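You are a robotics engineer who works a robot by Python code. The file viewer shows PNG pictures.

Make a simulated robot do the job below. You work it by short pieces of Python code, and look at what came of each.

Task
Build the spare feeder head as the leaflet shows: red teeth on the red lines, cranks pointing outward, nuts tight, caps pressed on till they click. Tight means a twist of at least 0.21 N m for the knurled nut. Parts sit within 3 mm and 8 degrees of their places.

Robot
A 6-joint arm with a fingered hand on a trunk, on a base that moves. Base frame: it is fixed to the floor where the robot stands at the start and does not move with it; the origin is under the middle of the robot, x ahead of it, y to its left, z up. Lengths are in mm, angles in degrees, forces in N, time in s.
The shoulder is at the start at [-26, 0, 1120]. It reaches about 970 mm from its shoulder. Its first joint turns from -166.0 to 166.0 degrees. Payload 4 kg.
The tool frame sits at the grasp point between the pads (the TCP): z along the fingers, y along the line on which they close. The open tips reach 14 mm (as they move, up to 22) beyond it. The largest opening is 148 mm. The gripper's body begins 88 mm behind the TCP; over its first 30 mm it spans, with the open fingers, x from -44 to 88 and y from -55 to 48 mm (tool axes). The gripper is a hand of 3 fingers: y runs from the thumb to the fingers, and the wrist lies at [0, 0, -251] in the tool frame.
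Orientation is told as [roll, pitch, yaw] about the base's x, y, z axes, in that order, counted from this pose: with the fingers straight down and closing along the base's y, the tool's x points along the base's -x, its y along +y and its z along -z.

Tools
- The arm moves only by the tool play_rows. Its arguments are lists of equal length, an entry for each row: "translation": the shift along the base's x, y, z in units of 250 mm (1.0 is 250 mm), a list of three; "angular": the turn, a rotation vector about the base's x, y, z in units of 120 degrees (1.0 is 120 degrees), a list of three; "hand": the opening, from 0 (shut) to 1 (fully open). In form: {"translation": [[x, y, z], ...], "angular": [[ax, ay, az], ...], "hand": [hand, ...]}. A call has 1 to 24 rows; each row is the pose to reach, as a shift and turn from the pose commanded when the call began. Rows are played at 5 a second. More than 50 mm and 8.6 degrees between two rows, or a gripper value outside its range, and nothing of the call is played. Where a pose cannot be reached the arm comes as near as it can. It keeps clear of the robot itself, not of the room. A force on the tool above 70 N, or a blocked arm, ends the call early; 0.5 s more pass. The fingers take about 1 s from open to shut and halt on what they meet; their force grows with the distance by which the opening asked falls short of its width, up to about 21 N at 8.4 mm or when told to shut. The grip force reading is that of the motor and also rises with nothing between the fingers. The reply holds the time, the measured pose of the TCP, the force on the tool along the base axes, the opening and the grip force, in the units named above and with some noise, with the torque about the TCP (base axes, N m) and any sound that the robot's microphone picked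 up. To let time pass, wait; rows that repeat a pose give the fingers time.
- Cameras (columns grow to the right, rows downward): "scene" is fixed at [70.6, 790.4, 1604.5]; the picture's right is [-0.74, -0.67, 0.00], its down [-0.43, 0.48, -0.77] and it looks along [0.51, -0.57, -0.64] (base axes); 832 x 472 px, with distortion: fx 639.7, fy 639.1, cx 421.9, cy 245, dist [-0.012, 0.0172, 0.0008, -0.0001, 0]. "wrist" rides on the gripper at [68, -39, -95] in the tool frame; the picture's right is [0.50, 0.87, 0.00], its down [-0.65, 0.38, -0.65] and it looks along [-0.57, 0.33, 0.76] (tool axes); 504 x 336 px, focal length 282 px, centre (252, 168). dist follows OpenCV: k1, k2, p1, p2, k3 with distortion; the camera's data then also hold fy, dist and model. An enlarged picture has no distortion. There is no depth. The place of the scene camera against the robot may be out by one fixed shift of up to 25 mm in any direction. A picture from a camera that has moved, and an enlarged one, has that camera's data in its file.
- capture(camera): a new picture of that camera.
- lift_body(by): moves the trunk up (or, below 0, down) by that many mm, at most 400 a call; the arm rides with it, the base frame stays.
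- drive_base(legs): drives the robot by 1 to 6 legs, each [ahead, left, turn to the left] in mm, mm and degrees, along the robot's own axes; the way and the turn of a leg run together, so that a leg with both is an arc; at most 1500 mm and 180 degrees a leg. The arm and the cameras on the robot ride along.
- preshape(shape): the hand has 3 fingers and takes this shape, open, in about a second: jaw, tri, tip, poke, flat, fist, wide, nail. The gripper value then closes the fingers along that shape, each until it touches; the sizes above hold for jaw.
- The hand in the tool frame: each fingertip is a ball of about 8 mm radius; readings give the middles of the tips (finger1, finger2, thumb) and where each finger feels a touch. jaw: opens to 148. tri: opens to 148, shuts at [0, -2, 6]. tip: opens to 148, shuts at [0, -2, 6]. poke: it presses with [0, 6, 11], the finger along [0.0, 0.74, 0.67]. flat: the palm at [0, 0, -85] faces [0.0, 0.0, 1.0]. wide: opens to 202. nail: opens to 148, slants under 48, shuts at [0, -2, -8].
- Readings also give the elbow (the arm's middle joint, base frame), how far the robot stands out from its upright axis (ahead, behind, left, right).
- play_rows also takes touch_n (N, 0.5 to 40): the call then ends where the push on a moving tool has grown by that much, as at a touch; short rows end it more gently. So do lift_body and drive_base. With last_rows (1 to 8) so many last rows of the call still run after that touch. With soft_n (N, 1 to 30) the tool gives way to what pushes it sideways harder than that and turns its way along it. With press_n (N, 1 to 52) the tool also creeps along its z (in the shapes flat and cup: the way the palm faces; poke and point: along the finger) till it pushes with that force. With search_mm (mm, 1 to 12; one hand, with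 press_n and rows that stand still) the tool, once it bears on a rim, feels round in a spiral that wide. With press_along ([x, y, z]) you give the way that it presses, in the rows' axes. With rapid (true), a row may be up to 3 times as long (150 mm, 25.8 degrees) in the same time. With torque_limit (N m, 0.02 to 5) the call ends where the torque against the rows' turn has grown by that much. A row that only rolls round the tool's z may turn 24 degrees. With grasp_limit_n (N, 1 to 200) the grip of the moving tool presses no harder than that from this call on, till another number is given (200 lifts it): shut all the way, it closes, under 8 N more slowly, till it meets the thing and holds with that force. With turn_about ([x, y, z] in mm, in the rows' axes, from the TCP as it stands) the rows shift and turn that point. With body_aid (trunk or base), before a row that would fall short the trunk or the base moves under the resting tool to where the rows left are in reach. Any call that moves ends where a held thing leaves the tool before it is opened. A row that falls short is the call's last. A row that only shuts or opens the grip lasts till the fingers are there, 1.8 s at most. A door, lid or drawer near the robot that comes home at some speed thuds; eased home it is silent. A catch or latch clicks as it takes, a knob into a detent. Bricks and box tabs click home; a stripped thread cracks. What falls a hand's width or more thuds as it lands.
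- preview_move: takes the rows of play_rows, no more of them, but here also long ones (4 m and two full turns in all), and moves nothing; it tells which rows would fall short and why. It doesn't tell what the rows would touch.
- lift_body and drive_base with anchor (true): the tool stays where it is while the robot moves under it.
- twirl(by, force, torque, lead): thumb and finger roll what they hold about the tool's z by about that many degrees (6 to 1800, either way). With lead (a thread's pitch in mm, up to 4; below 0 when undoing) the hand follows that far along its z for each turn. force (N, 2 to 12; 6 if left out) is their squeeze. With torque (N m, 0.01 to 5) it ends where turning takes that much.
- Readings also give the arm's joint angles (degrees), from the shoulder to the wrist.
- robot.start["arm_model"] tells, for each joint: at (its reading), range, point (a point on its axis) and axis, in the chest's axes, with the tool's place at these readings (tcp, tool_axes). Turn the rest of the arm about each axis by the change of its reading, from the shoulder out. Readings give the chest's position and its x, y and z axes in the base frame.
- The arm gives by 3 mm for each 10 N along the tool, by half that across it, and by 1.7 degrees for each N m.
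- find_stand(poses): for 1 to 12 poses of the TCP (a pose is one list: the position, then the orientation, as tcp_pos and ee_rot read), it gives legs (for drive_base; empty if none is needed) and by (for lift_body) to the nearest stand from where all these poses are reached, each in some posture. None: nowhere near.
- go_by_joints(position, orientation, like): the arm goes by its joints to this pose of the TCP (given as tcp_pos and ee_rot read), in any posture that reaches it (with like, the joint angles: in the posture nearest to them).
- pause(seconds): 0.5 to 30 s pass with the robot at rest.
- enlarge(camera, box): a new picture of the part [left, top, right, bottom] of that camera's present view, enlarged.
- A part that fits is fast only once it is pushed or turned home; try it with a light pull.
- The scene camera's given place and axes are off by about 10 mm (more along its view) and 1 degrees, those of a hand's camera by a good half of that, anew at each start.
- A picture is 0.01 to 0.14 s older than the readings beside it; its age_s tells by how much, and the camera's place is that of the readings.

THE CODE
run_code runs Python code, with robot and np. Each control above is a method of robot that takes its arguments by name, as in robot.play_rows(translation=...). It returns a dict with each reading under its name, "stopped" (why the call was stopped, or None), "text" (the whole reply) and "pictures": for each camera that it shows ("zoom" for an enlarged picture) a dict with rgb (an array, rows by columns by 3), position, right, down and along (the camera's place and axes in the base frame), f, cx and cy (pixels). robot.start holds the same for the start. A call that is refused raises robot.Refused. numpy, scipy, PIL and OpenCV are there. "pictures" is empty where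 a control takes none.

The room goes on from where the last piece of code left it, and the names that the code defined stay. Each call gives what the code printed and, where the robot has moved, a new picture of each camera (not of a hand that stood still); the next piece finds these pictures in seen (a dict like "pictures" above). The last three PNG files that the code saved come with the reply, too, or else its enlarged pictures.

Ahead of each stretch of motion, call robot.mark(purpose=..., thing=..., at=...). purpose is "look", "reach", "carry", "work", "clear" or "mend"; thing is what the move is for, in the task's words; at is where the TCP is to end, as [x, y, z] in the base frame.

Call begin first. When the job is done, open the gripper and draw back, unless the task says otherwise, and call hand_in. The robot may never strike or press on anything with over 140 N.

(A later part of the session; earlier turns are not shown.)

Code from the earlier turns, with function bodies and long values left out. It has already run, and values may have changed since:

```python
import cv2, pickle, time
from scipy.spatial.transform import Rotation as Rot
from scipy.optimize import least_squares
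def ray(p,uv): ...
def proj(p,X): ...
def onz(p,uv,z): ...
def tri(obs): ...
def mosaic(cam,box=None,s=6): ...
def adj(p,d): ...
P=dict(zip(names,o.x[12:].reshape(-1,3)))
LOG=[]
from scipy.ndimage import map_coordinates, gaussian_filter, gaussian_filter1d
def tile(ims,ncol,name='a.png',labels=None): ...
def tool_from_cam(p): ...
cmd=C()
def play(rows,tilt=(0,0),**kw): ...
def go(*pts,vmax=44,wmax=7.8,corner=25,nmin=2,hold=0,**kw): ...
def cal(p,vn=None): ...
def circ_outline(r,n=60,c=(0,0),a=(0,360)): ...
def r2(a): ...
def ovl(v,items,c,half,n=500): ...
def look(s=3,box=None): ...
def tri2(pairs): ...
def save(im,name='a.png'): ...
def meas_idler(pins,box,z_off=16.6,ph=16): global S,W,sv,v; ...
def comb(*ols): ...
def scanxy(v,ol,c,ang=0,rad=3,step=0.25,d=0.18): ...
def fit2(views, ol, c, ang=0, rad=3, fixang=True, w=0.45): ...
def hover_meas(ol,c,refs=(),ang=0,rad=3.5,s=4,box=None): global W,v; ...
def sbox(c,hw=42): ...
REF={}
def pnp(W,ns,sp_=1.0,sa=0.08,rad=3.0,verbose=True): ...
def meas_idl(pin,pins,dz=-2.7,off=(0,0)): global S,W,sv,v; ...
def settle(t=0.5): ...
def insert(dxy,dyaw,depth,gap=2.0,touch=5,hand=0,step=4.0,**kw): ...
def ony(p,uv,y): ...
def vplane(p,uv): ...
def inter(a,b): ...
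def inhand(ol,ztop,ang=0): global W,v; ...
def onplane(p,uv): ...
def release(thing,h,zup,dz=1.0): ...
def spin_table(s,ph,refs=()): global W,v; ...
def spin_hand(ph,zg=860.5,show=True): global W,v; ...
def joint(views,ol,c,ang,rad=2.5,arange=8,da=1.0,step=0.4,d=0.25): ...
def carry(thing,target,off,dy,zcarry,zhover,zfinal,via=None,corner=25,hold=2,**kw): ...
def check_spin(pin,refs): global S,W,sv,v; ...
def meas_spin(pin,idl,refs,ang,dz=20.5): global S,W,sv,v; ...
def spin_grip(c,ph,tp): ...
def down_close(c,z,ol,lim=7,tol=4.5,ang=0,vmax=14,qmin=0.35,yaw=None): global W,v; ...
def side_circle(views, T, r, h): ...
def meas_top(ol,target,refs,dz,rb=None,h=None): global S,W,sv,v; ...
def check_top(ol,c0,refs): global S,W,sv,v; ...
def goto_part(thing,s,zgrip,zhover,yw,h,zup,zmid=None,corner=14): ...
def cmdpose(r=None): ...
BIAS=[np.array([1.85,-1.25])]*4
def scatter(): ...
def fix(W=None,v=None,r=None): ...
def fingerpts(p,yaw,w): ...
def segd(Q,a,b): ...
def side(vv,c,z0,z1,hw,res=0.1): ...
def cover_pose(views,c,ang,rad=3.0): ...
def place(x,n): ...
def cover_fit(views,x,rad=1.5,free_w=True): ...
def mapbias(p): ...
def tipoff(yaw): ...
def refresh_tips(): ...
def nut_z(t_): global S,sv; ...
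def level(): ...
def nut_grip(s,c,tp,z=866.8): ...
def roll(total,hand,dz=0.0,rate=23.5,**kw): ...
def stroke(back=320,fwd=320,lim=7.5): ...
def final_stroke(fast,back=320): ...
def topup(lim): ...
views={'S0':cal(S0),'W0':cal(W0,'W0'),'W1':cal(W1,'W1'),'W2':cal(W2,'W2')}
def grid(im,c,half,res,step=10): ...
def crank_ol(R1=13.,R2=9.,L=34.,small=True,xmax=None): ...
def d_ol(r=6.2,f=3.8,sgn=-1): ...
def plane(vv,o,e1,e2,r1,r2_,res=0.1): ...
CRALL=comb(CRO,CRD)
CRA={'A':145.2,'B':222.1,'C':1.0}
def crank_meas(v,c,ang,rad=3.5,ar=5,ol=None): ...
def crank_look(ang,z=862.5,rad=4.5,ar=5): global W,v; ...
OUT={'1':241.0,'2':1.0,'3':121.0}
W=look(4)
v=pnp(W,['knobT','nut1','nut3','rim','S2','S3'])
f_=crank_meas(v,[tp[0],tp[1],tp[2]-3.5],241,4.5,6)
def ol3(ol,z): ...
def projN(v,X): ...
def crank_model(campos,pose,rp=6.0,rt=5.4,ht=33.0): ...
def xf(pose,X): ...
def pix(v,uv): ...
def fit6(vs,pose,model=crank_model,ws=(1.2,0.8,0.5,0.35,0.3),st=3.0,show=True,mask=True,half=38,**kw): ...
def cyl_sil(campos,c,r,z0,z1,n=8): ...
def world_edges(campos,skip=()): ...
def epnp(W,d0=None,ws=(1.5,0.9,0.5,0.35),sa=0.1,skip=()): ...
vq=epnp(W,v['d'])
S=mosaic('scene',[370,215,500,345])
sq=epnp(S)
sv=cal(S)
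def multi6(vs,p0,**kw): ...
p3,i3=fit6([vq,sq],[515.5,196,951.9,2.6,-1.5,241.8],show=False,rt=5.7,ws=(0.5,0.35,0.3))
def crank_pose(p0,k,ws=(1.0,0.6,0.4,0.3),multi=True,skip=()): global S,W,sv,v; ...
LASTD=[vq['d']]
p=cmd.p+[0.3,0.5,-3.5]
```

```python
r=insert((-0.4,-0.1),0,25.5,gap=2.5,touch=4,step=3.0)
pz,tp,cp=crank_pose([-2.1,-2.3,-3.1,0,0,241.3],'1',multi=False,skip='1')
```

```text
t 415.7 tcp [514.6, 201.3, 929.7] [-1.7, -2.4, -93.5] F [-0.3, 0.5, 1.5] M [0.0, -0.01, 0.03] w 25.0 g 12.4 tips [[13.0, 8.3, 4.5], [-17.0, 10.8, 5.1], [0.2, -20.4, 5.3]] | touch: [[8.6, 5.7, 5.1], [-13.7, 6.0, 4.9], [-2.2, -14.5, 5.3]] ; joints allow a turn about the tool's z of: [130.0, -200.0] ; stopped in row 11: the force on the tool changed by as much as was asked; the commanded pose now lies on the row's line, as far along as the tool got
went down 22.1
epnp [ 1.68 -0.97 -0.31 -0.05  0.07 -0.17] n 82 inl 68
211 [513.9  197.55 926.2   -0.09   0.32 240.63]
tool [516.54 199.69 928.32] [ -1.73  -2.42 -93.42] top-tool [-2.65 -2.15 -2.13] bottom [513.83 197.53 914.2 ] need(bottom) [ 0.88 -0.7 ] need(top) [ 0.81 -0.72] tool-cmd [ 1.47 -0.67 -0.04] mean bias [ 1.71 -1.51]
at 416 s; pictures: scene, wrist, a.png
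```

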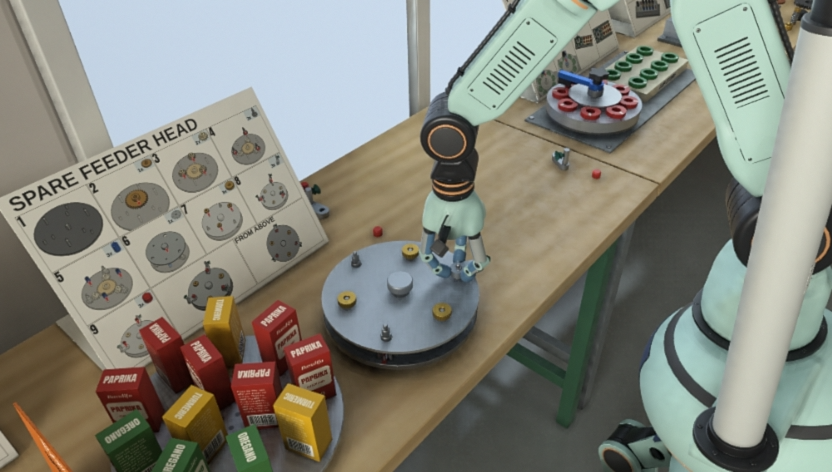

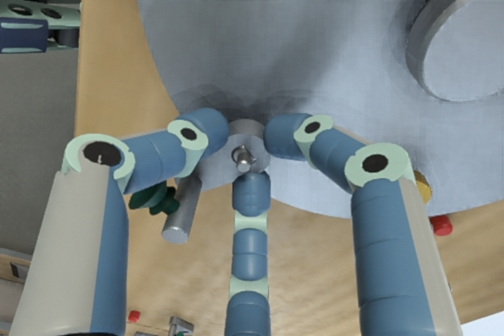

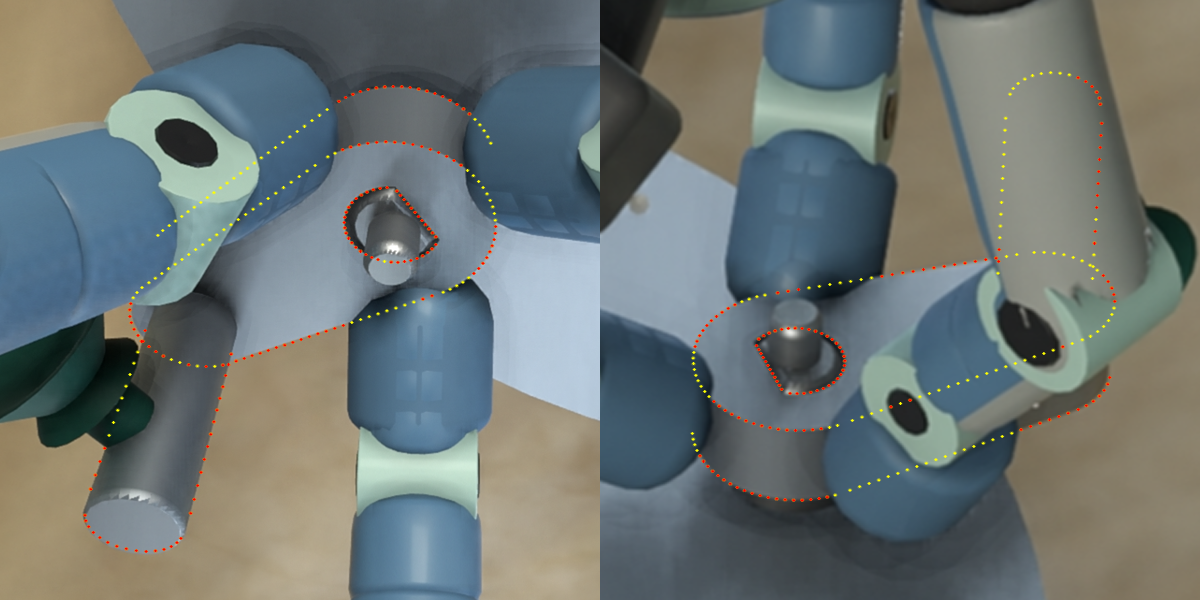

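```python
lv=level(); print(lv)
release('crank',0.32,982); print(cmd.p,cmd.yaw)
yA=CRA['A']-7+150-360
s=P['crA']; robot.mark(purpose='reach',thing='second crank',at=[float(s[0]),float(s[1]),866.0]); p=cmd.p.copy()
sA=s[:2]+np.mean(BIAS,0)-mapbias(s)[:2]-(mapbias(cmd.p)[:2]*0)-(np.mean(BIAS,0)-mapbias(cmd.p)[:2])   # same bias model as fix()
r=go((p[0],p[1],984,cmd.yaw,0.32),(sA[0],sA[1],945,yA,0.32),(sA[0],sA[1],915,yA,0.32),corner=12,hold=1,tilt=lv)
W=look(4); v=cal(W); f_=crank_meas(v,P['crA'],CRA['A']); tp,e=tool_from_cam(W); print(f_,tp,e,cmd.p,cmdpose())
S=mosaic('scene',sbox([*P['S1'][:2],925],55)); sv=adj(cal(S),sq['d']); pp,im=fit6([sv],[*P['S1'][:2],925,0,0,241],rt=5.7,show=False)
tile([ovl(v,[(CRALL,f_[0],f_[1])],f_[0],50,600),im[0]],2)
```

```text
(np.float64(2.3028117241152364), np.float64(-1.8567859705944663))
t 417.0 tcp [514.5, 201.4, 929.5] [-1.7, -2.4, -93.5] F [0.3, -0.9, 0.1] M [0.0, -0.02, -0.02] w 48.4 g 0.1 tips [[27.1, 15.8, 5.1], [-27.1, 16.7, 5.2], [0.3, -31.8, 5.8]] | mean force: [0.21, 0.1, 0.42] ; joints allow a turn about the tool's z of: [130.0, -200.0]
[516.13 199.49 927.77] -93.46008332537804
t 420.4 tcp [619.0, -273.2, 916.9] [0.9, -1.1, -71.9] F [-0.1, -0.2, 0.3] M [0.01, -0.02, 0.01] w 47.7 g 0.1 tips [[27.3, 16.0, 5.9], [-27.1, 16.7, 5.2], [0.3, -31.8, 5.8]] | joints allow a turn about the tool's z of: [220.0, -110.0]
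(array([ 621.01, -275.31,  862.5 ]), np.float64(145.12480855893847), np.float64(0.8133333333333334), np.float64(-0.06179533426015112), np.float64(0.9999997645030537)) [ 620.73 -274.38  915.34] [  0.98  -1.05 -71.83] [ 621.36 -277.4   915.  ] [ 619.85 -276.71  915.5 ]
pose [514.48 196.3  925.6    2.95  -1.41 240.49] sd [0.27 0.35 0.41 0.08 0.07 0.1 ] n 209 inl 183
at 420 s; pictures: scene, wrist, a.png
```

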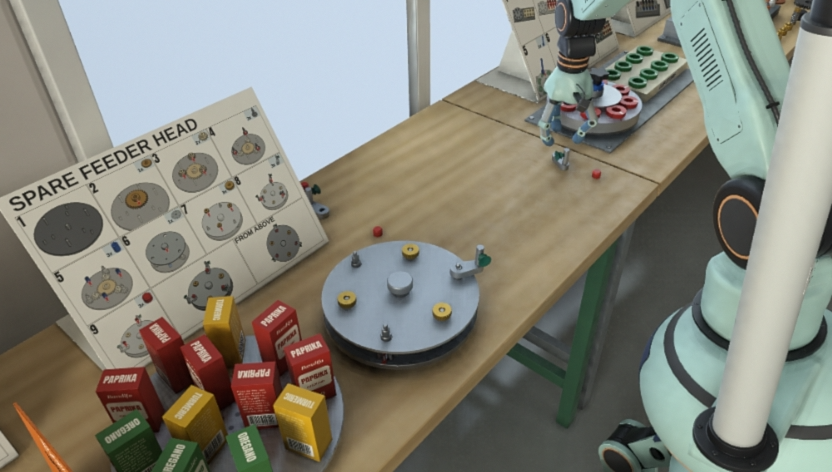

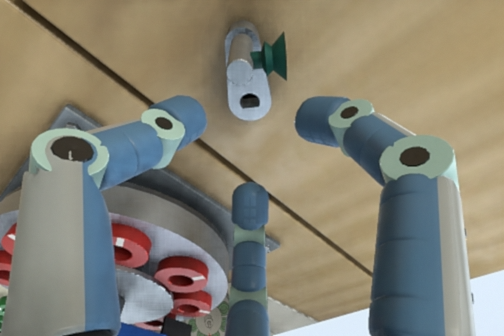

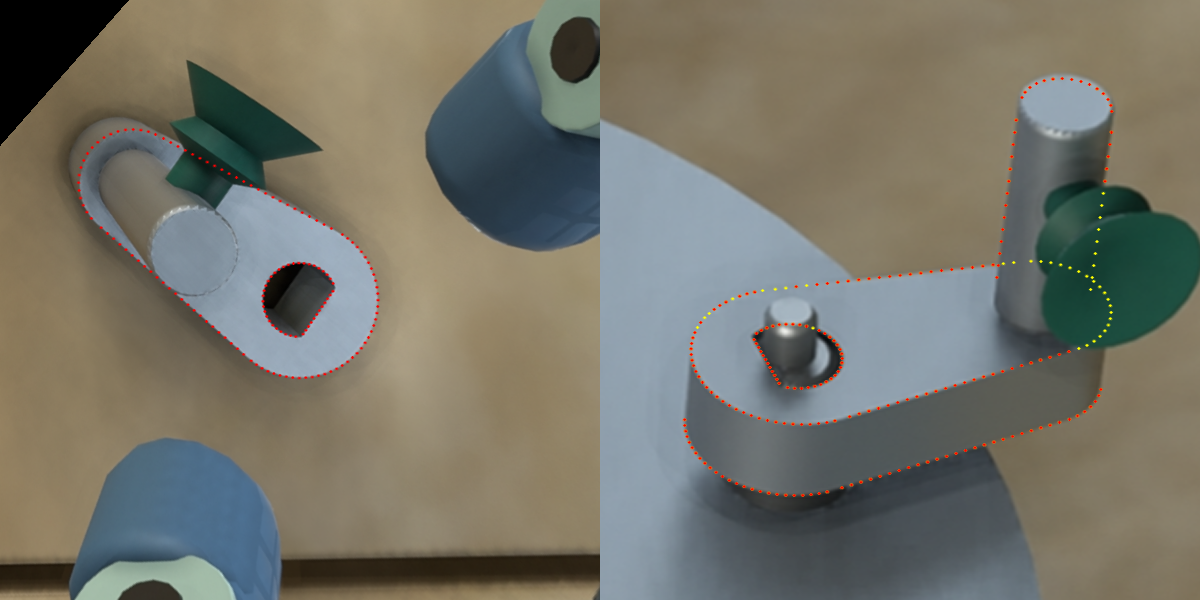

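```python
lv=level(); p=cmd.p+[0.9,0.6,-49.3]
r=go((p[0],p[1],905,cmd.yaw,cmd.hand),(*p,cmd.yaw,cmd.hand),vmax=14,corner=5,hold=1,tilt=lv)
f_,tp,e=crank_look(CRA['A'])
pp,im=fit6([v],[*f_[0],0,0,f_[1]],rt=5.7,show=False,st=0.2); print('tool above top',tp[2]-pp[2])
```

```text
t 422.0 tcp [620.0, -276.9, 864.7] [-0.2, 0.4, -71.9] F [0.4, -0.4, 0.9] M [-0.03, 0.0, 0.01] w 47.7 g 0.1 tips [[27.3, 16.0, 5.9], [-27.1, 16.7, 5.2], [0.3, -31.8, 5.8]] | joints allow a turn about the tool's z of: [220.0, -110.0]
tool [ 619.96 -276.83  866.39] [ -0.25   0.12 -71.88] hole-tool [ 0.43 -0.31 -3.89] in crank frame [-0.53  0.01] ang 145.32 q 0.59 off 0.01
pose [ 619.9  -276.72  863.34    0.46    0.4   145.1 ] sd [0.03 0.03 0.05 0.05 0.04 0.05] n 169 inl 139
tool above top 3.0450241986469564
at 422 s; pictures: scene, wrist, a.png
```

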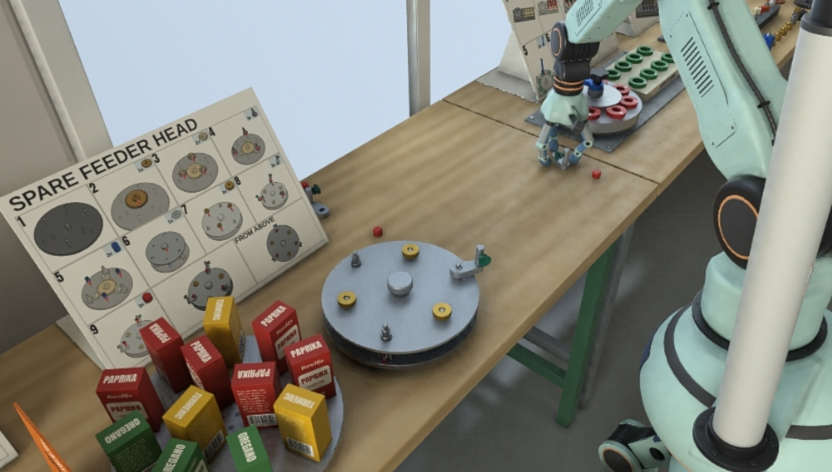

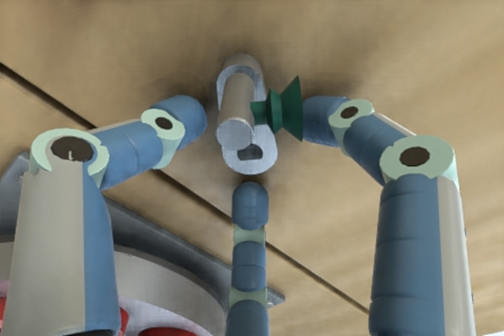

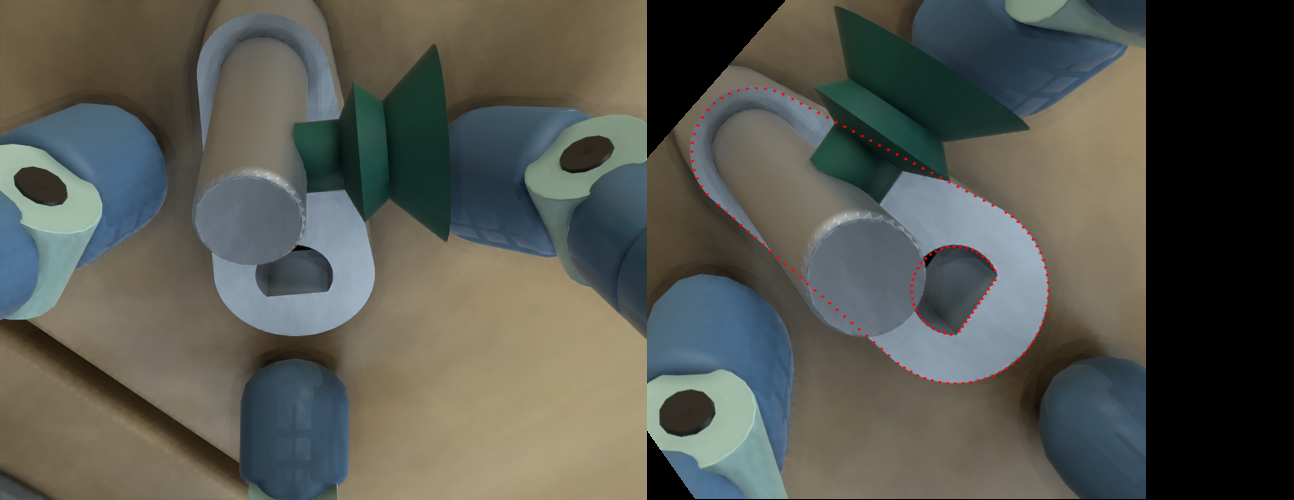

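```python
r=play([(*cmd.p,cmd.yaw,0.0)],grasp_limit_n=7)
f_,tp,e=crank_look(CRA['A'],ar=10)
pp,im=fit6([v],[*f_[0],0,0,f_[1]],rt=5.7,show=False,st=1); print('top - tool',pp[:3]-tp)
```

```text
t 423.3 tcp [620.0, -276.9, 864.9] [-0.2, 0.4, -71.9] F [0.6, -0.3, -0.1] M [0.02, -0.05, -0.01] w 24.4 g 6.8 tips [[18.7, 10.8, 6.1], [-17.0, 10.4, 6.5], [0.5, -20.5, 5.3]] | mean force: [0.29, -0.16, 0.41] ; touch: [[15.0, 6.8, 7.0], [-10.8, 6.4, 5.9], [2.6, -16.0, 5.4]] ; joints allow a turn about the tool's z of: [220.0, -110.0]
tool [ 619.99 -276.85  866.51] [ -0.23   0.11 -71.88] hole-tool [ 1.27  0.57 -4.01] in crank frame [-0.74 -1.18] ang 146.24 q 0.57 off 0.01
pose [ 620.8  -275.85  863.29    0.34    0.53  146.09] sd [0.03 0.03 0.05 0.06 0.05 0.05] n 150 inl 113
top - tool [ 0.81  1.   -3.22]
at 423 s; pictures: scene, wrist, a.png
```

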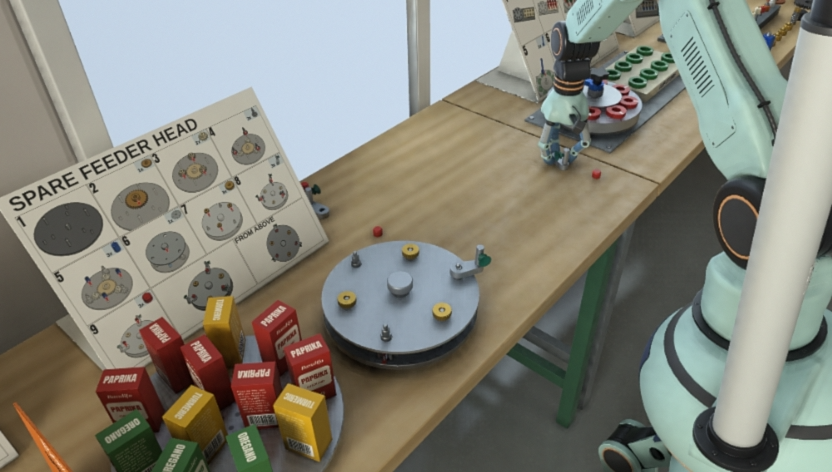

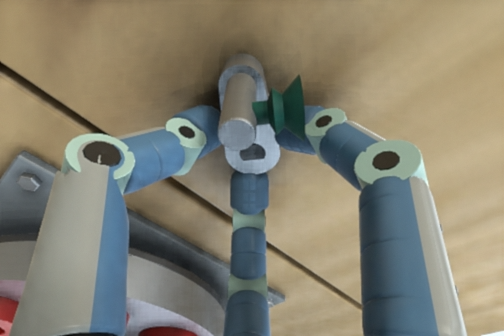

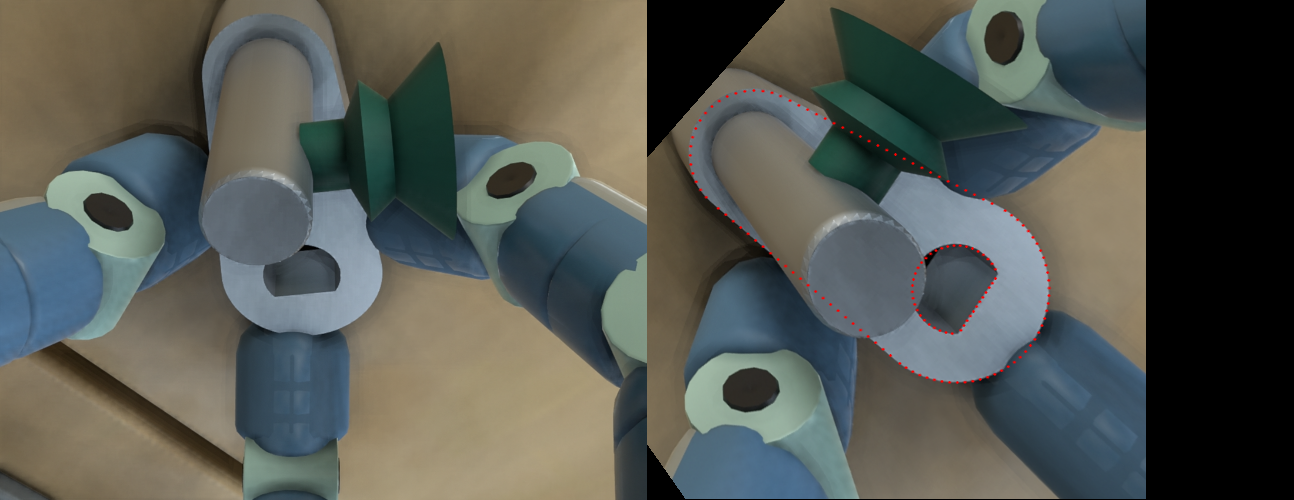

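```python
lv=np.array(level()); fix(); print(cmd.p,cmd.yaw,lv)
dy=OUT['3']-146.15; off=np.array([0.9,0.9])
cmd.p[:2]+=np.mean(BIAS,0)-mapbias(cmd.p)[:2]
tl=r2(dy)@lv-3.0*np.array([np.cos(np.radians(211)),np.sin(np.radians(211))])
r=carry('second crank',P['S3'],off,dy,958,953,928,via=[(590,190,958,cmd.yaw+dy*0.75,0)],grasp_limit_n=12,tilt=tuple(tl))
LASTD=[np.array([1.0,-1.0,0,0,0,0])]
o_=r2(dy)@off
pz,tp,cp=crank_pose([o_[0],o_[1],-3.1,0,0,121],'3')
```

```text
[ 621.24 -275.03  865.56] -71.8905641798398 [-0.18 -0.28]
t 427.8 tcp [508.6, 363.1, 954.6] [-1.9, 2.1, -97.1] F [0.5, -0.1, -0.8] M [-0.04, -0.01, -0.01] w 24.2 g 12.1 tips [[18.1, 9.6, 5.8], [-14.8, 9.2, 5.3], [-0.4, -18.6, 5.9]] | touch: [[13.6, 6.4, 5.5], [-10.2, 6.7, 5.5], [2.9, -14.8, 6.2]] ; joints allow a turn about the tool's z of: [120.0, -220.0]
epnp [ 1.56 -0.71 -0.81 -0.17  0.09  0.01] n 266 inl 216
216 [511.87 363.39 951.76  -0.23   1.25 121.47]
216 [511.87 363.39 951.76  -0.23   1.25 121.47]
216 [511.87 363.38 951.75  -0.23   1.24 121.47]
215 [511.88 363.38 951.75  -0.23   1.24 121.47]
tool [510.74 362.13 953.9 ] [ -1.84   2.15 -97.04] top-tool [ 1.13  1.25 -2.15] bottom [511.61 363.34 939.76] need(bottom) [0.06 0.18] need(top) [-0.2   0.14] tool-cmd [ 1.83 -3.02  0.27] mean bias [ 1.71 -1.51]
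at 428 s; pictures: scene, wrist, a.png
```

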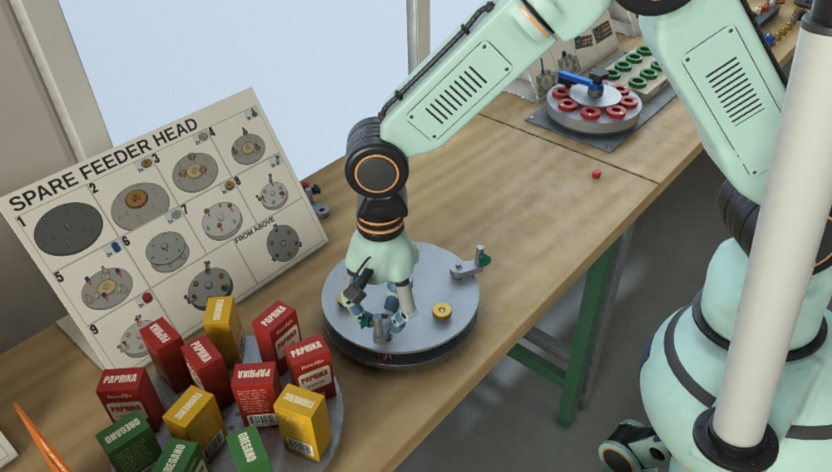

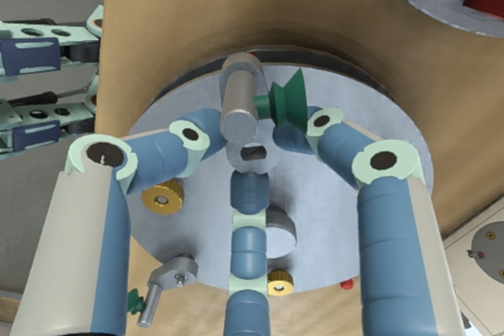

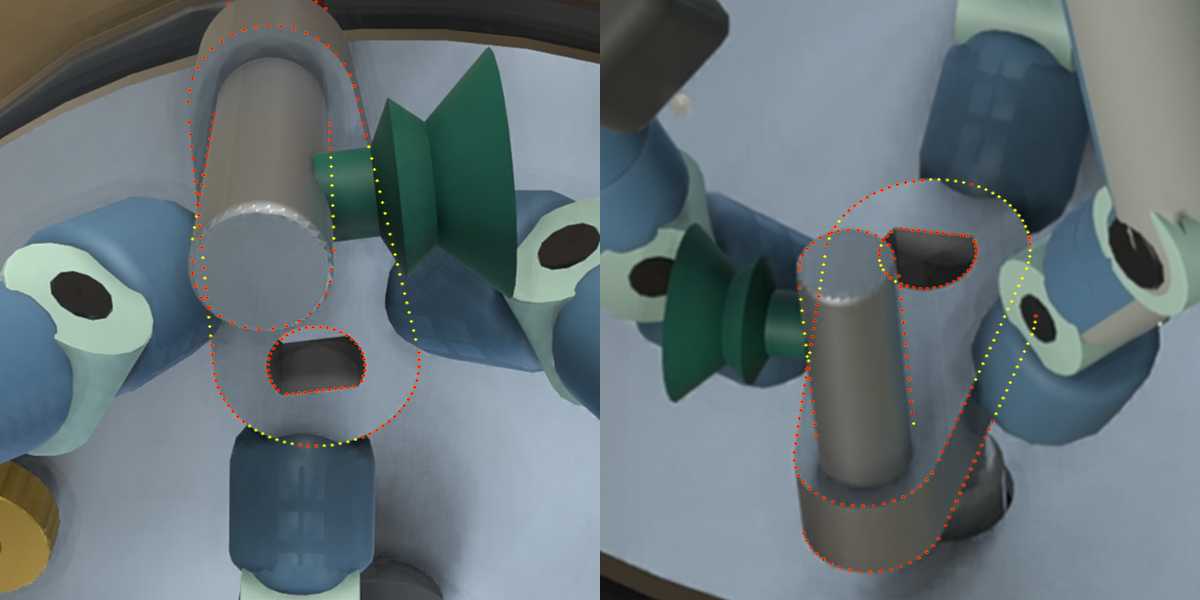

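```python
BIAS.append(np.array([1.83,-3.02]))
r=play([(*(cmd.p+[0.1,-0.3,-d]),cmd.yaw,0) for d in (1.5,4,6.5,9.5,12.5,15,17.5,20.5,23.5,26,28.3)],touch_n=4)
pz,tp,cp=crank_pose([1.1,1.2,-2.2,-0.2,1.2,121.4],'3',multi=False,skip='3')
```

```text
t 430.6 tcp [508.3, 364.6, 928.0] [-1.9, 2.1, -97.1] F [-1.1, 0.1, 1.4] M [-0.01, -0.03, 0.0] w 23.9 g 11.8 tips [[17.2, 9.7, 6.2], [-15.6, 8.7, 5.0], [-0.4, -18.6, 5.9]] | touch: [[14.1, 6.8, 6.4], [-11.3, 6.5, 6.3], [3.0, -14.9, 6.2]] ; joints allow a turn about the tool's z of: [120.0, -220.0] ; stopped in row 11: the force on the tool changed by as much as was asked; the commanded pose now lies on the row's line, as far along as the tool got
epnp [ 1.18 -1.38 -0.66 -0.09  0.07 -0.02] n 235 inl 197
217 [511.38 363.72 925.76   0.86   1.04 120.68]
tool [510.11 362.65 928.15] [ -1.88   2.13 -97.01] top-tool [ 1.26  1.07 -2.39] bottom [511.16 363.9  913.76] need(bottom) [ 0.51 -0.38] need(top) [ 0.29 -0.2 ] tool-cmd [ 1.07 -2.05 -0.46] mean bias [ 1.73 -1.65]
at 431 s; pictures: scene, wrist, a.png
```

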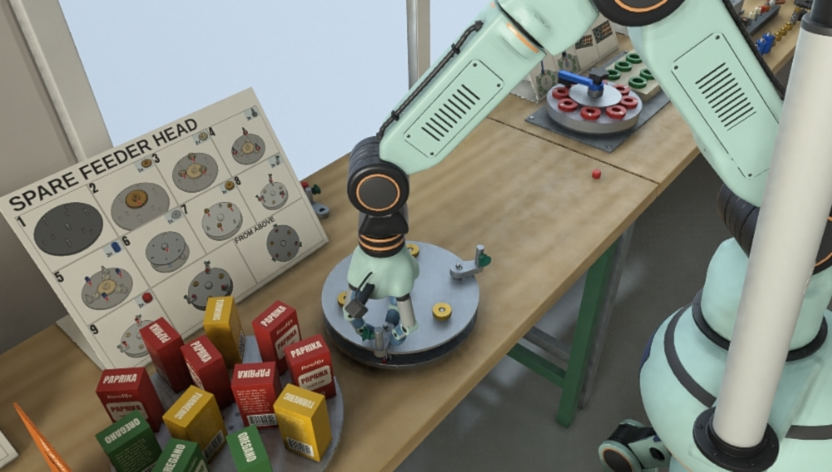

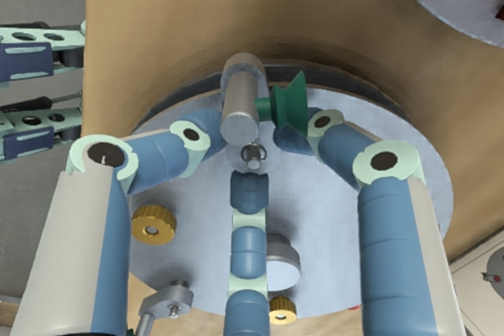

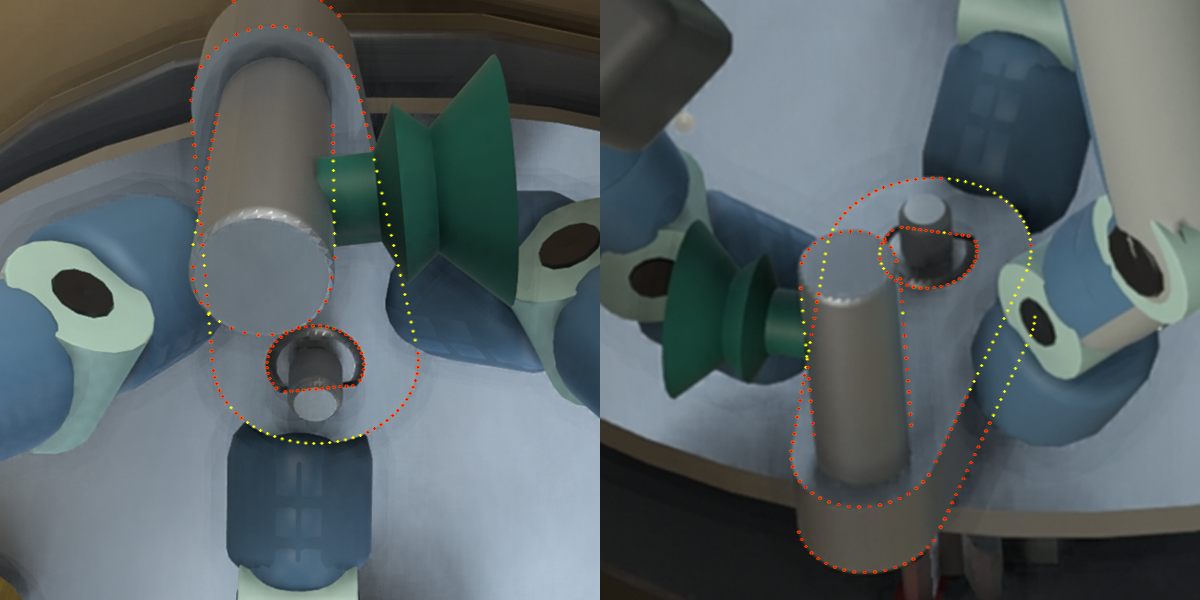

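```python
ims=[]
for k in ('W0','W1','W2'):
    vv=views[k]; pts=np.array([[781,234,850.5],[933,234,1114],[933,234,850.5],[857,184,862],[950,151,860]]); uv=proj(vv,pts); print(k,np.round(uv), vv['rgb'].shape)
    h,w=vv['rgb'].shape[:2]; sc=700/w; im=cv2.resize(vv['rgb'],None,fx=sc,fy=sc,interpolation=cv2.INTER_AREA)
    for u in uv*sc: cv2.circle(im,(int(u[0]),int(u[1])),3,(255,0,0),-1)
    ims.append(im)
S=mosaic('scene',[200,70,400,280],s=3); ims.append(S['rgb'])
tile(ims,2)
```

```text
W0 [[1356. 1344.]
 [1217. 2126.]
 [1166. 1485.]
 [1173. 1412.]
 [1009. 1474.]] (1680, 2100, 3)
W1 [[1621. 1193.]
 [1486. 2076.]
 [1389. 1377.]
 [1406. 1277.]
 [1213. 1360.]] (1896, 2280, 3)
W2 [[2705.  696.]
 [4568. 2824.]
 [2525. 1017.]
 [2402.  969.]
 [2211. 1134.]] (1344, 2016, 3)
at 431 s; pictures: a.png
```

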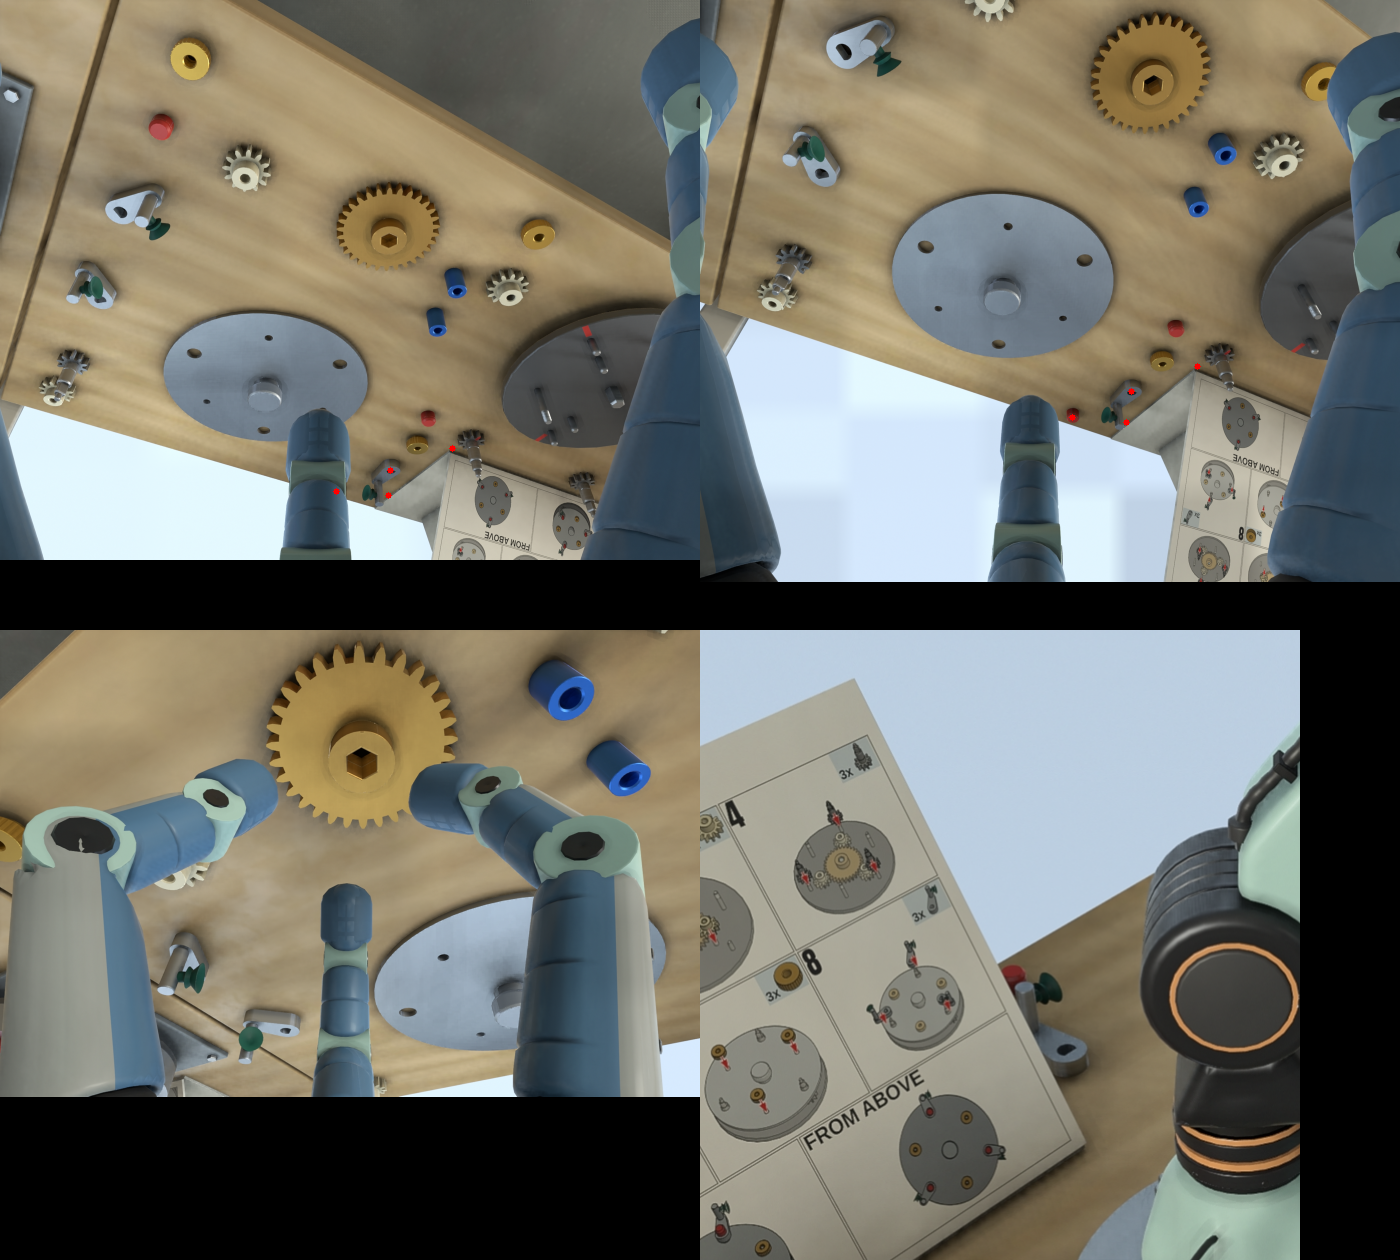

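```python
def crop(vv,u0,v0,w,h,sc=1.0,step=50):
    im=np.ascontiguousarray(cv2.resize(vv['rgb'][v0:v0+h,u0:u0+w],None,fx=sc,fy=sc,interpolation=cv2.INTER_CUBIC))
    for u in range(int(np.ceil(u0/step)*step),u0+w,step): cv2.line(im,(int((u-u0)*sc),0),(int((u-u0)*sc),8),(255,0,0)); cv2.putText(im,str(u),(int((u-u0)*sc)-14,20),0,0.35,(255,0,0))
    for u in range(int(np.ceil(v0/step)*step),v0+h,step): cv2.line(im,(0,int((u-v0)*sc)),(8,int((u-v0)*sc)),(255,0,0)); cv2.putText(im,str(u),(10,int((u-v0)*sc)+4),0,0.35,(255,0,0))
    return im
tile([crop(views['W1'],1150,1150,600,740),crop(views['W0'],950,1280,600,400)],2)
sL=cal(S); print(sL['rgb'].shape)
```

```text
(630, 600, 3)
at 431 s; pictures: a.png
```

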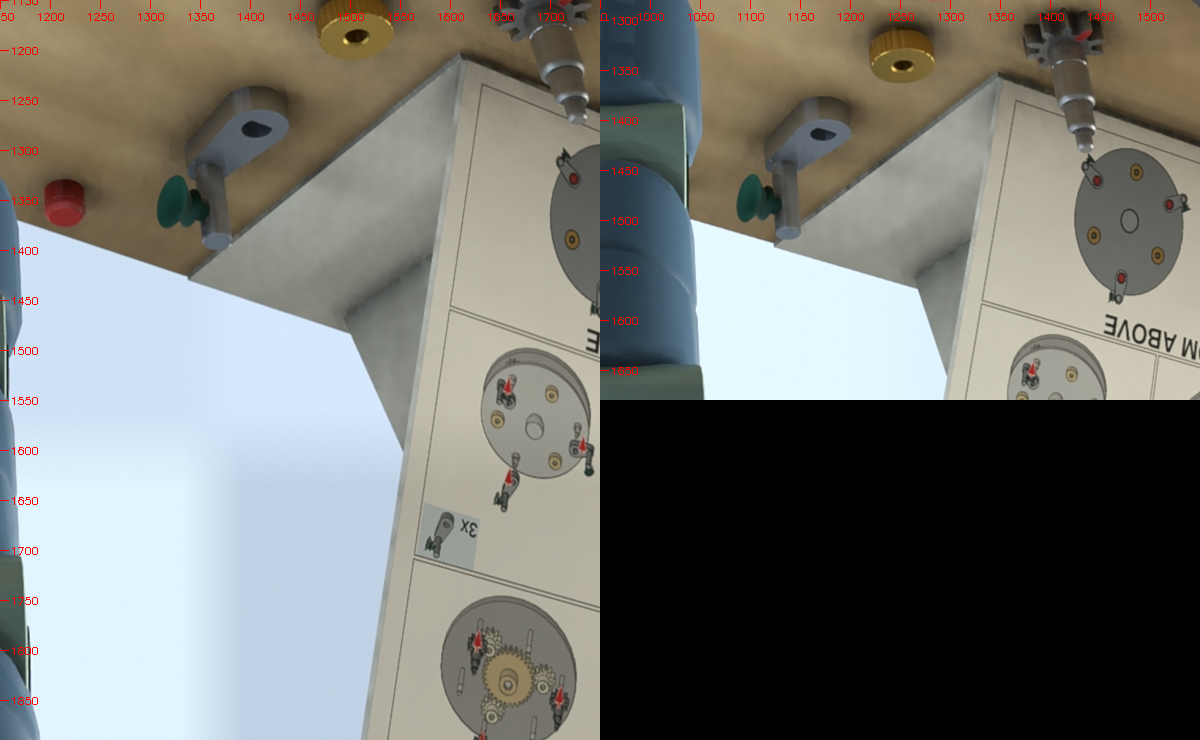

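```python
print(tri([(views['W1'],(1613,1208)),(views['W0'],(1351,1355)),(sL,(385,516))]))
print('foot corner',onz(views['W1'],(1338,1428),854),onz(views['W0'],(1125,1425),854),'rib',onz(views['W1'],(1498,1482),854),onz(views['W0'],(1267,1468),854))
# edge line = intersection of the planes through each camera and the edge as seen
def pl(vv,a,b):
    o,d1=ray(vv,a); d2=ray(vv,b)[1]; n=np.cross(d1,d2); n/=np.linalg.norm(n); return n,n@o
n1,c1=pl(views['W1'],(1614,1210),(1523,1888)); n2,c2=pl(sL,(385,516),(155,49))
for z in (855,900,950,1000,1050,1114):
    xy=np.linalg.solve(np.array([n1[:2],n2[:2]]),[c1-n1[2]*z,c2-n2[2]*z]); print(z,xy,proj(sL,[*xy,z]))
print(robot.start['arm_model'])
print(LOG[-1]['text'])
save(sL['rgb'])
```

```text
(array([786.49, 234.46, 853.19]), [np.float64(0.7198956731781966), np.float64(0.34100123515388564), np.float64(0.39576373009412197)])
foot corner [974.25 235.39 854.  ] [889.91 179.8  854.  ] rib [973.31 328.45 854.  ] [887.28 262.67 854.  ]
855 [787.09 234.54] [383.47 512.9 ]
900 [812.1  235.06] [346.67 438.18]
950 [839.89 235.64] [304.51 352.57]
1000 [867.68 236.22] [260.95 264.12]
1050 [895.47 236.8 ] [215.91 172.68]
1114 [931.04 237.54] [155.99  51.02]
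{'at': [34.09, 1.4, 0.0, 97.76, 4.62, 74.29, -125.09], 'range': [[-164.0, 164.0], [-84.0, 118.0], [0.0, 0.0], [2.0, 147.0], [-164.0, 164.0], [-115.0, 115.0], [-172.0, 172.0]], 'point': [[30.0, 0.0, -167.5], [30.0, 0.0, 0.0], [32.3, -1.5, 112.3], [69.1, -26.4, 373.4], [164.5, -91.0, 393.3], [356.6, -221.1, 355.9], [366.3, -221.1, 286.5]], 'axis': [[0.0, 0.0, -1.0], [0.5605, 0.8282, 0.0], [0.0, 0.0, 0.0], [0.5605, 0.8282, 0.0], [0.8176, -0.5533, -0.1592], [0.5693, 0.8183, 0.0795], [0.1383, 0.0, -0.9904]], 'slides': [False, False, False, False, False, False, False], 'tcp': [391.3, -221.0, 107.6], 'tool_axes': [[-0.9904, -0.0001, -0.1383], [-0.0001, 1.0, 0.0], [0.1383, 0.0, -0.9904]]}
time_s: 430.6
tcp_pos: [508.3, 364.6, 928.0]
ee_rot: [-1.9, 2.1, -97.1]
contact_force: [-1.1, 0.1, 1.4]
wrist_torque: [-0.01, -0.03, 0.0]
width: 23.9
grasp_force: 11.8
shape: tip
fingertips: [[17.2, 9.7, 6.2], [-15.6, 8.7, 5.0], [-0.4, -18.6, 5.9]]
touch: [[14.1, 6.8, 6.4], [-11.3, 6.5, 6.3], [3.0, -14.9, 6.2]]
joint angles: [-41.6, 27.0, 0.0, 105.6, -3.7, 41.2, 51.2]
elbow: [341.0, 168.6, 1410.2]
joints allow a turn about the tool's z of: [120.0, -220.0]
trunk travel left (down, up): [-270.0, 47.0]
robot x, y, heading: [170.7, 31.9, 0.1]
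stands out: [408.0, 282.0, 425.0, 260.0]
chest position: [112.0, 32.0, 1122.7]
chest axes: [[0.9905, 0.0009, -0.1375], [-0.0009, 1.0, 0.0001], [0.1375, 0.0, 0.9905]]
stopped in row 11: the force on the tool changed by as much as was asked; the commanded pose now lies on the row's line, as far along as the tool got
at 431 s; pictures: a.png
```

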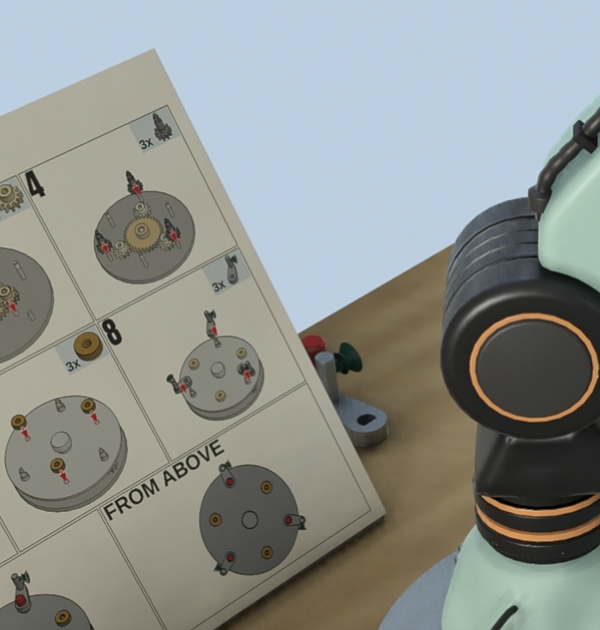

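```python
print(len(LOG),[ (i,round(r['ee_rot'][2])) for i,r in enumerate(LOG) if r.get('pictures') and 'scene' in r['pictures'] and r['tcp_pos'][1]>150][-70:])
S=mosaic('scene',[320,140,440,350],s=5); sv=adj(cal(S),sq['d'])
im=side(sv,tp,920,1230,75,0.3)
save(im)
```

```text
157 []
tan elev 1.0951118348814284
at 431 s; pictures: a.png
```

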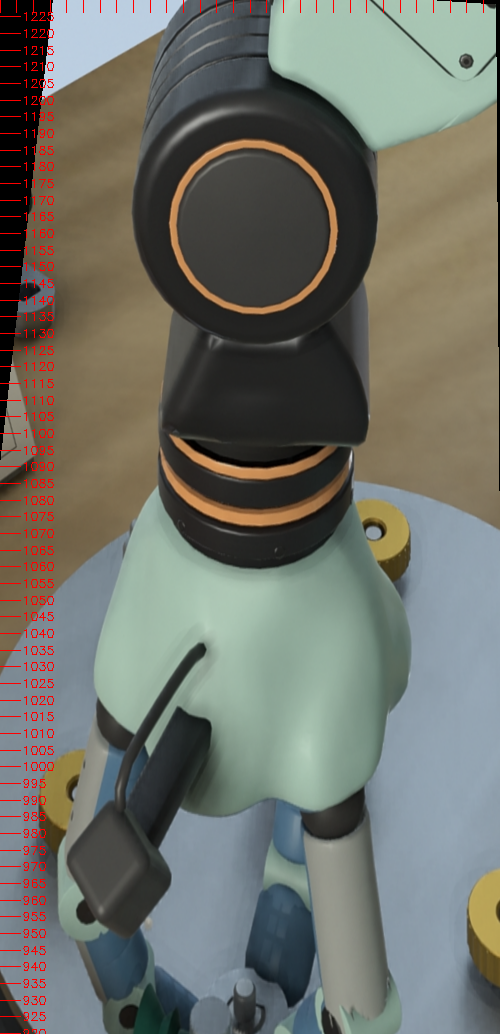

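```python
poses=[[857.5,179.6,866,0,0,24],[857.5,150,985,0,0,24],[950,151,866,0,0,24],[950,140,960,0,0,24],[514.7,196.8,928,0,0,24],[514.7,196.8,985,0,0,24],[657,283,928,0,0,24],[511.7,363.5,928,0,0,24],[526,-271,866,0,0,-20],[735,157,866,0,0,24]]
print(robot.find_stand(poses=poses)['text'])
print(robot.find_stand(poses=poses[:2])['text'])
# reach test by preview: emulate a base shift by shifting the targets
def reach(p,bx,by=0):
    t=np.array(p[:3])-[bx,by,0]-cmd.p; return robot.preview_move(translation=[list(t/250)],angular=[[0,0,0]],hand=[0.3])['text'].split('\n')[0][:110]
for bx in (110,120,130,140):
    print(bx,[reach(p,bx)[:60] for p in (poses[2],poses[3],poses[4],poses[5])])
```

```text
legs: [[300.0, 75.0, 0.0], [0.0, 0.0, 15.0]]
by: -200.0
legs: [[225.0, 75.0, 0.0]]
by: -200.0
110 ['every row is in reach', 'every row is in reach', 'every row is in reach', 'every row is in reach']
120 ['every row is in reach', 'every row is in reach', 'every row is in reach', 'every row is in reach']
130 ['every row is in reach', 'every row is in reach', 'every row is in reach', 'every row is in reach']
140 ['every row is in reach', 'every row is in reach', 'every row is in reach', 'every row is in reach']
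at 431 s; pictures: scene, wrist
```

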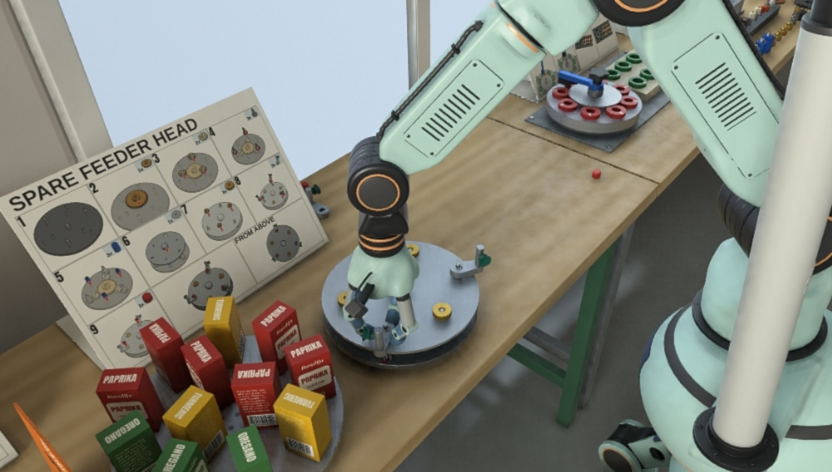

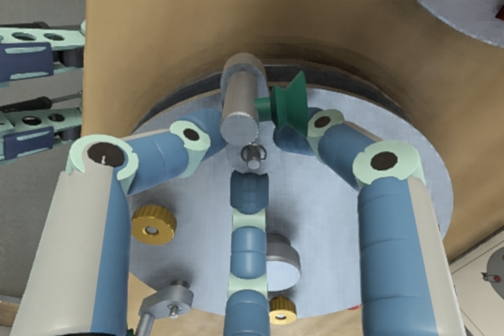

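```python
Rc=Rot.from_euler('xyz',LOG[-1]['ee_rot'],degrees=True)
def reach(p,bx,by=0):
    t=np.array(p[:3])-[bx,by,0]-cmd.p; rv=(Rot.from_euler('z',p[5],degrees=True)*Rc.inv()).as_rotvec(degrees=True)
    tx=robot.preview_move(translation=[list(t/250)],angular=[list(rv/120)],hand=[0.3])['text']; return 'ok' if tx.startswith('every row') else tx[:150].replace('\n',' ')
for bx in (0,60,80,90,100,110,125,140,150,160):
    print(bx,[reach(p,bx)[:70] for p in (poses[0],poses[1],poses[2],poses[3],poses[4],poses[5])])
save(np.zeros((20,20,3),np.uint8))
```

```text
0 ['would fall short: row 1 (row 1: the arm is stretched; short by 10.0 mm', 'would fall short: row 1 (row 1: the arm is stretched; short by 16.0 mm', 'would fall short: row 1 (row 1: the arm is stretched; short by 121.0 m', 'would fall short: row 1 (row 1: the arm is stretched; short by 125.0 m', 'ok', 'ok']
60 ['ok', 'ok', 'would fall short: row 1 (row 1: the arm is stretched; short by 47.0 mm', 'would fall short: row 1 (row 1: the arm is stretched; short by 52.0 mm', 'ok', 'ok']
80 ['ok', 'ok', 'would fall short: row 1 (row 1: the arm is stretched; short by 19.0 mm', 'would fall short: row 1 (row 1: the arm is stretched; short by 25.0 mm', 'ok', 'ok']
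90 ['ok', 'ok', 'would fall short: row 1 (row 1: the arm is stretched; short by 7.0 mm ', 'would fall short: row 1 (row 1: the arm is stretched; short by 12.0 mm', 'ok', 'ok']
100 ['ok', 'ok', 'ok', 'ok', 'ok', 'ok']
110 ['ok', 'ok', 'ok', 'ok', 'ok', 'ok']
125 ['ok', 'ok', 'ok', 'ok', 'ok', 'ok']
140 ['ok', 'ok', 'ok', 'ok', 'ok', 'ok']
150 ['ok', 'ok', 'ok', 'ok', 'ok', 'ok']
160 ['ok', 'ok', 'ok', 'ok', 'ok', 'ok']
at 431 s; pictures: scene, wrist, a.png
```

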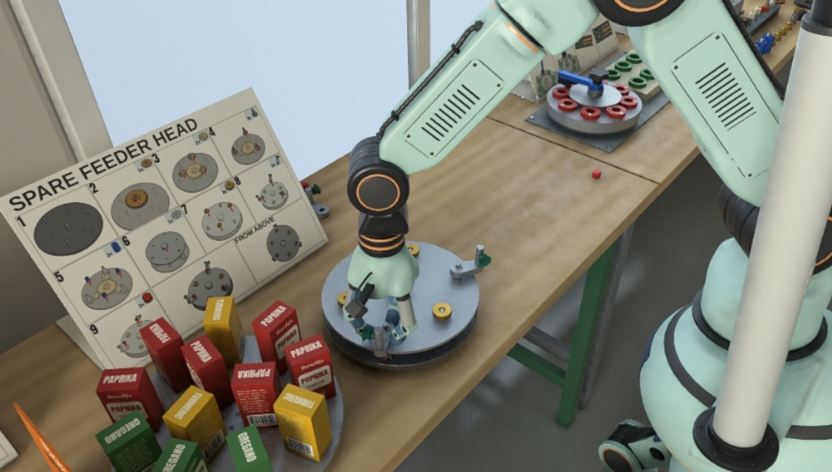

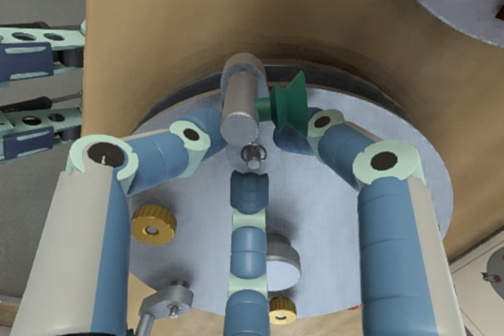

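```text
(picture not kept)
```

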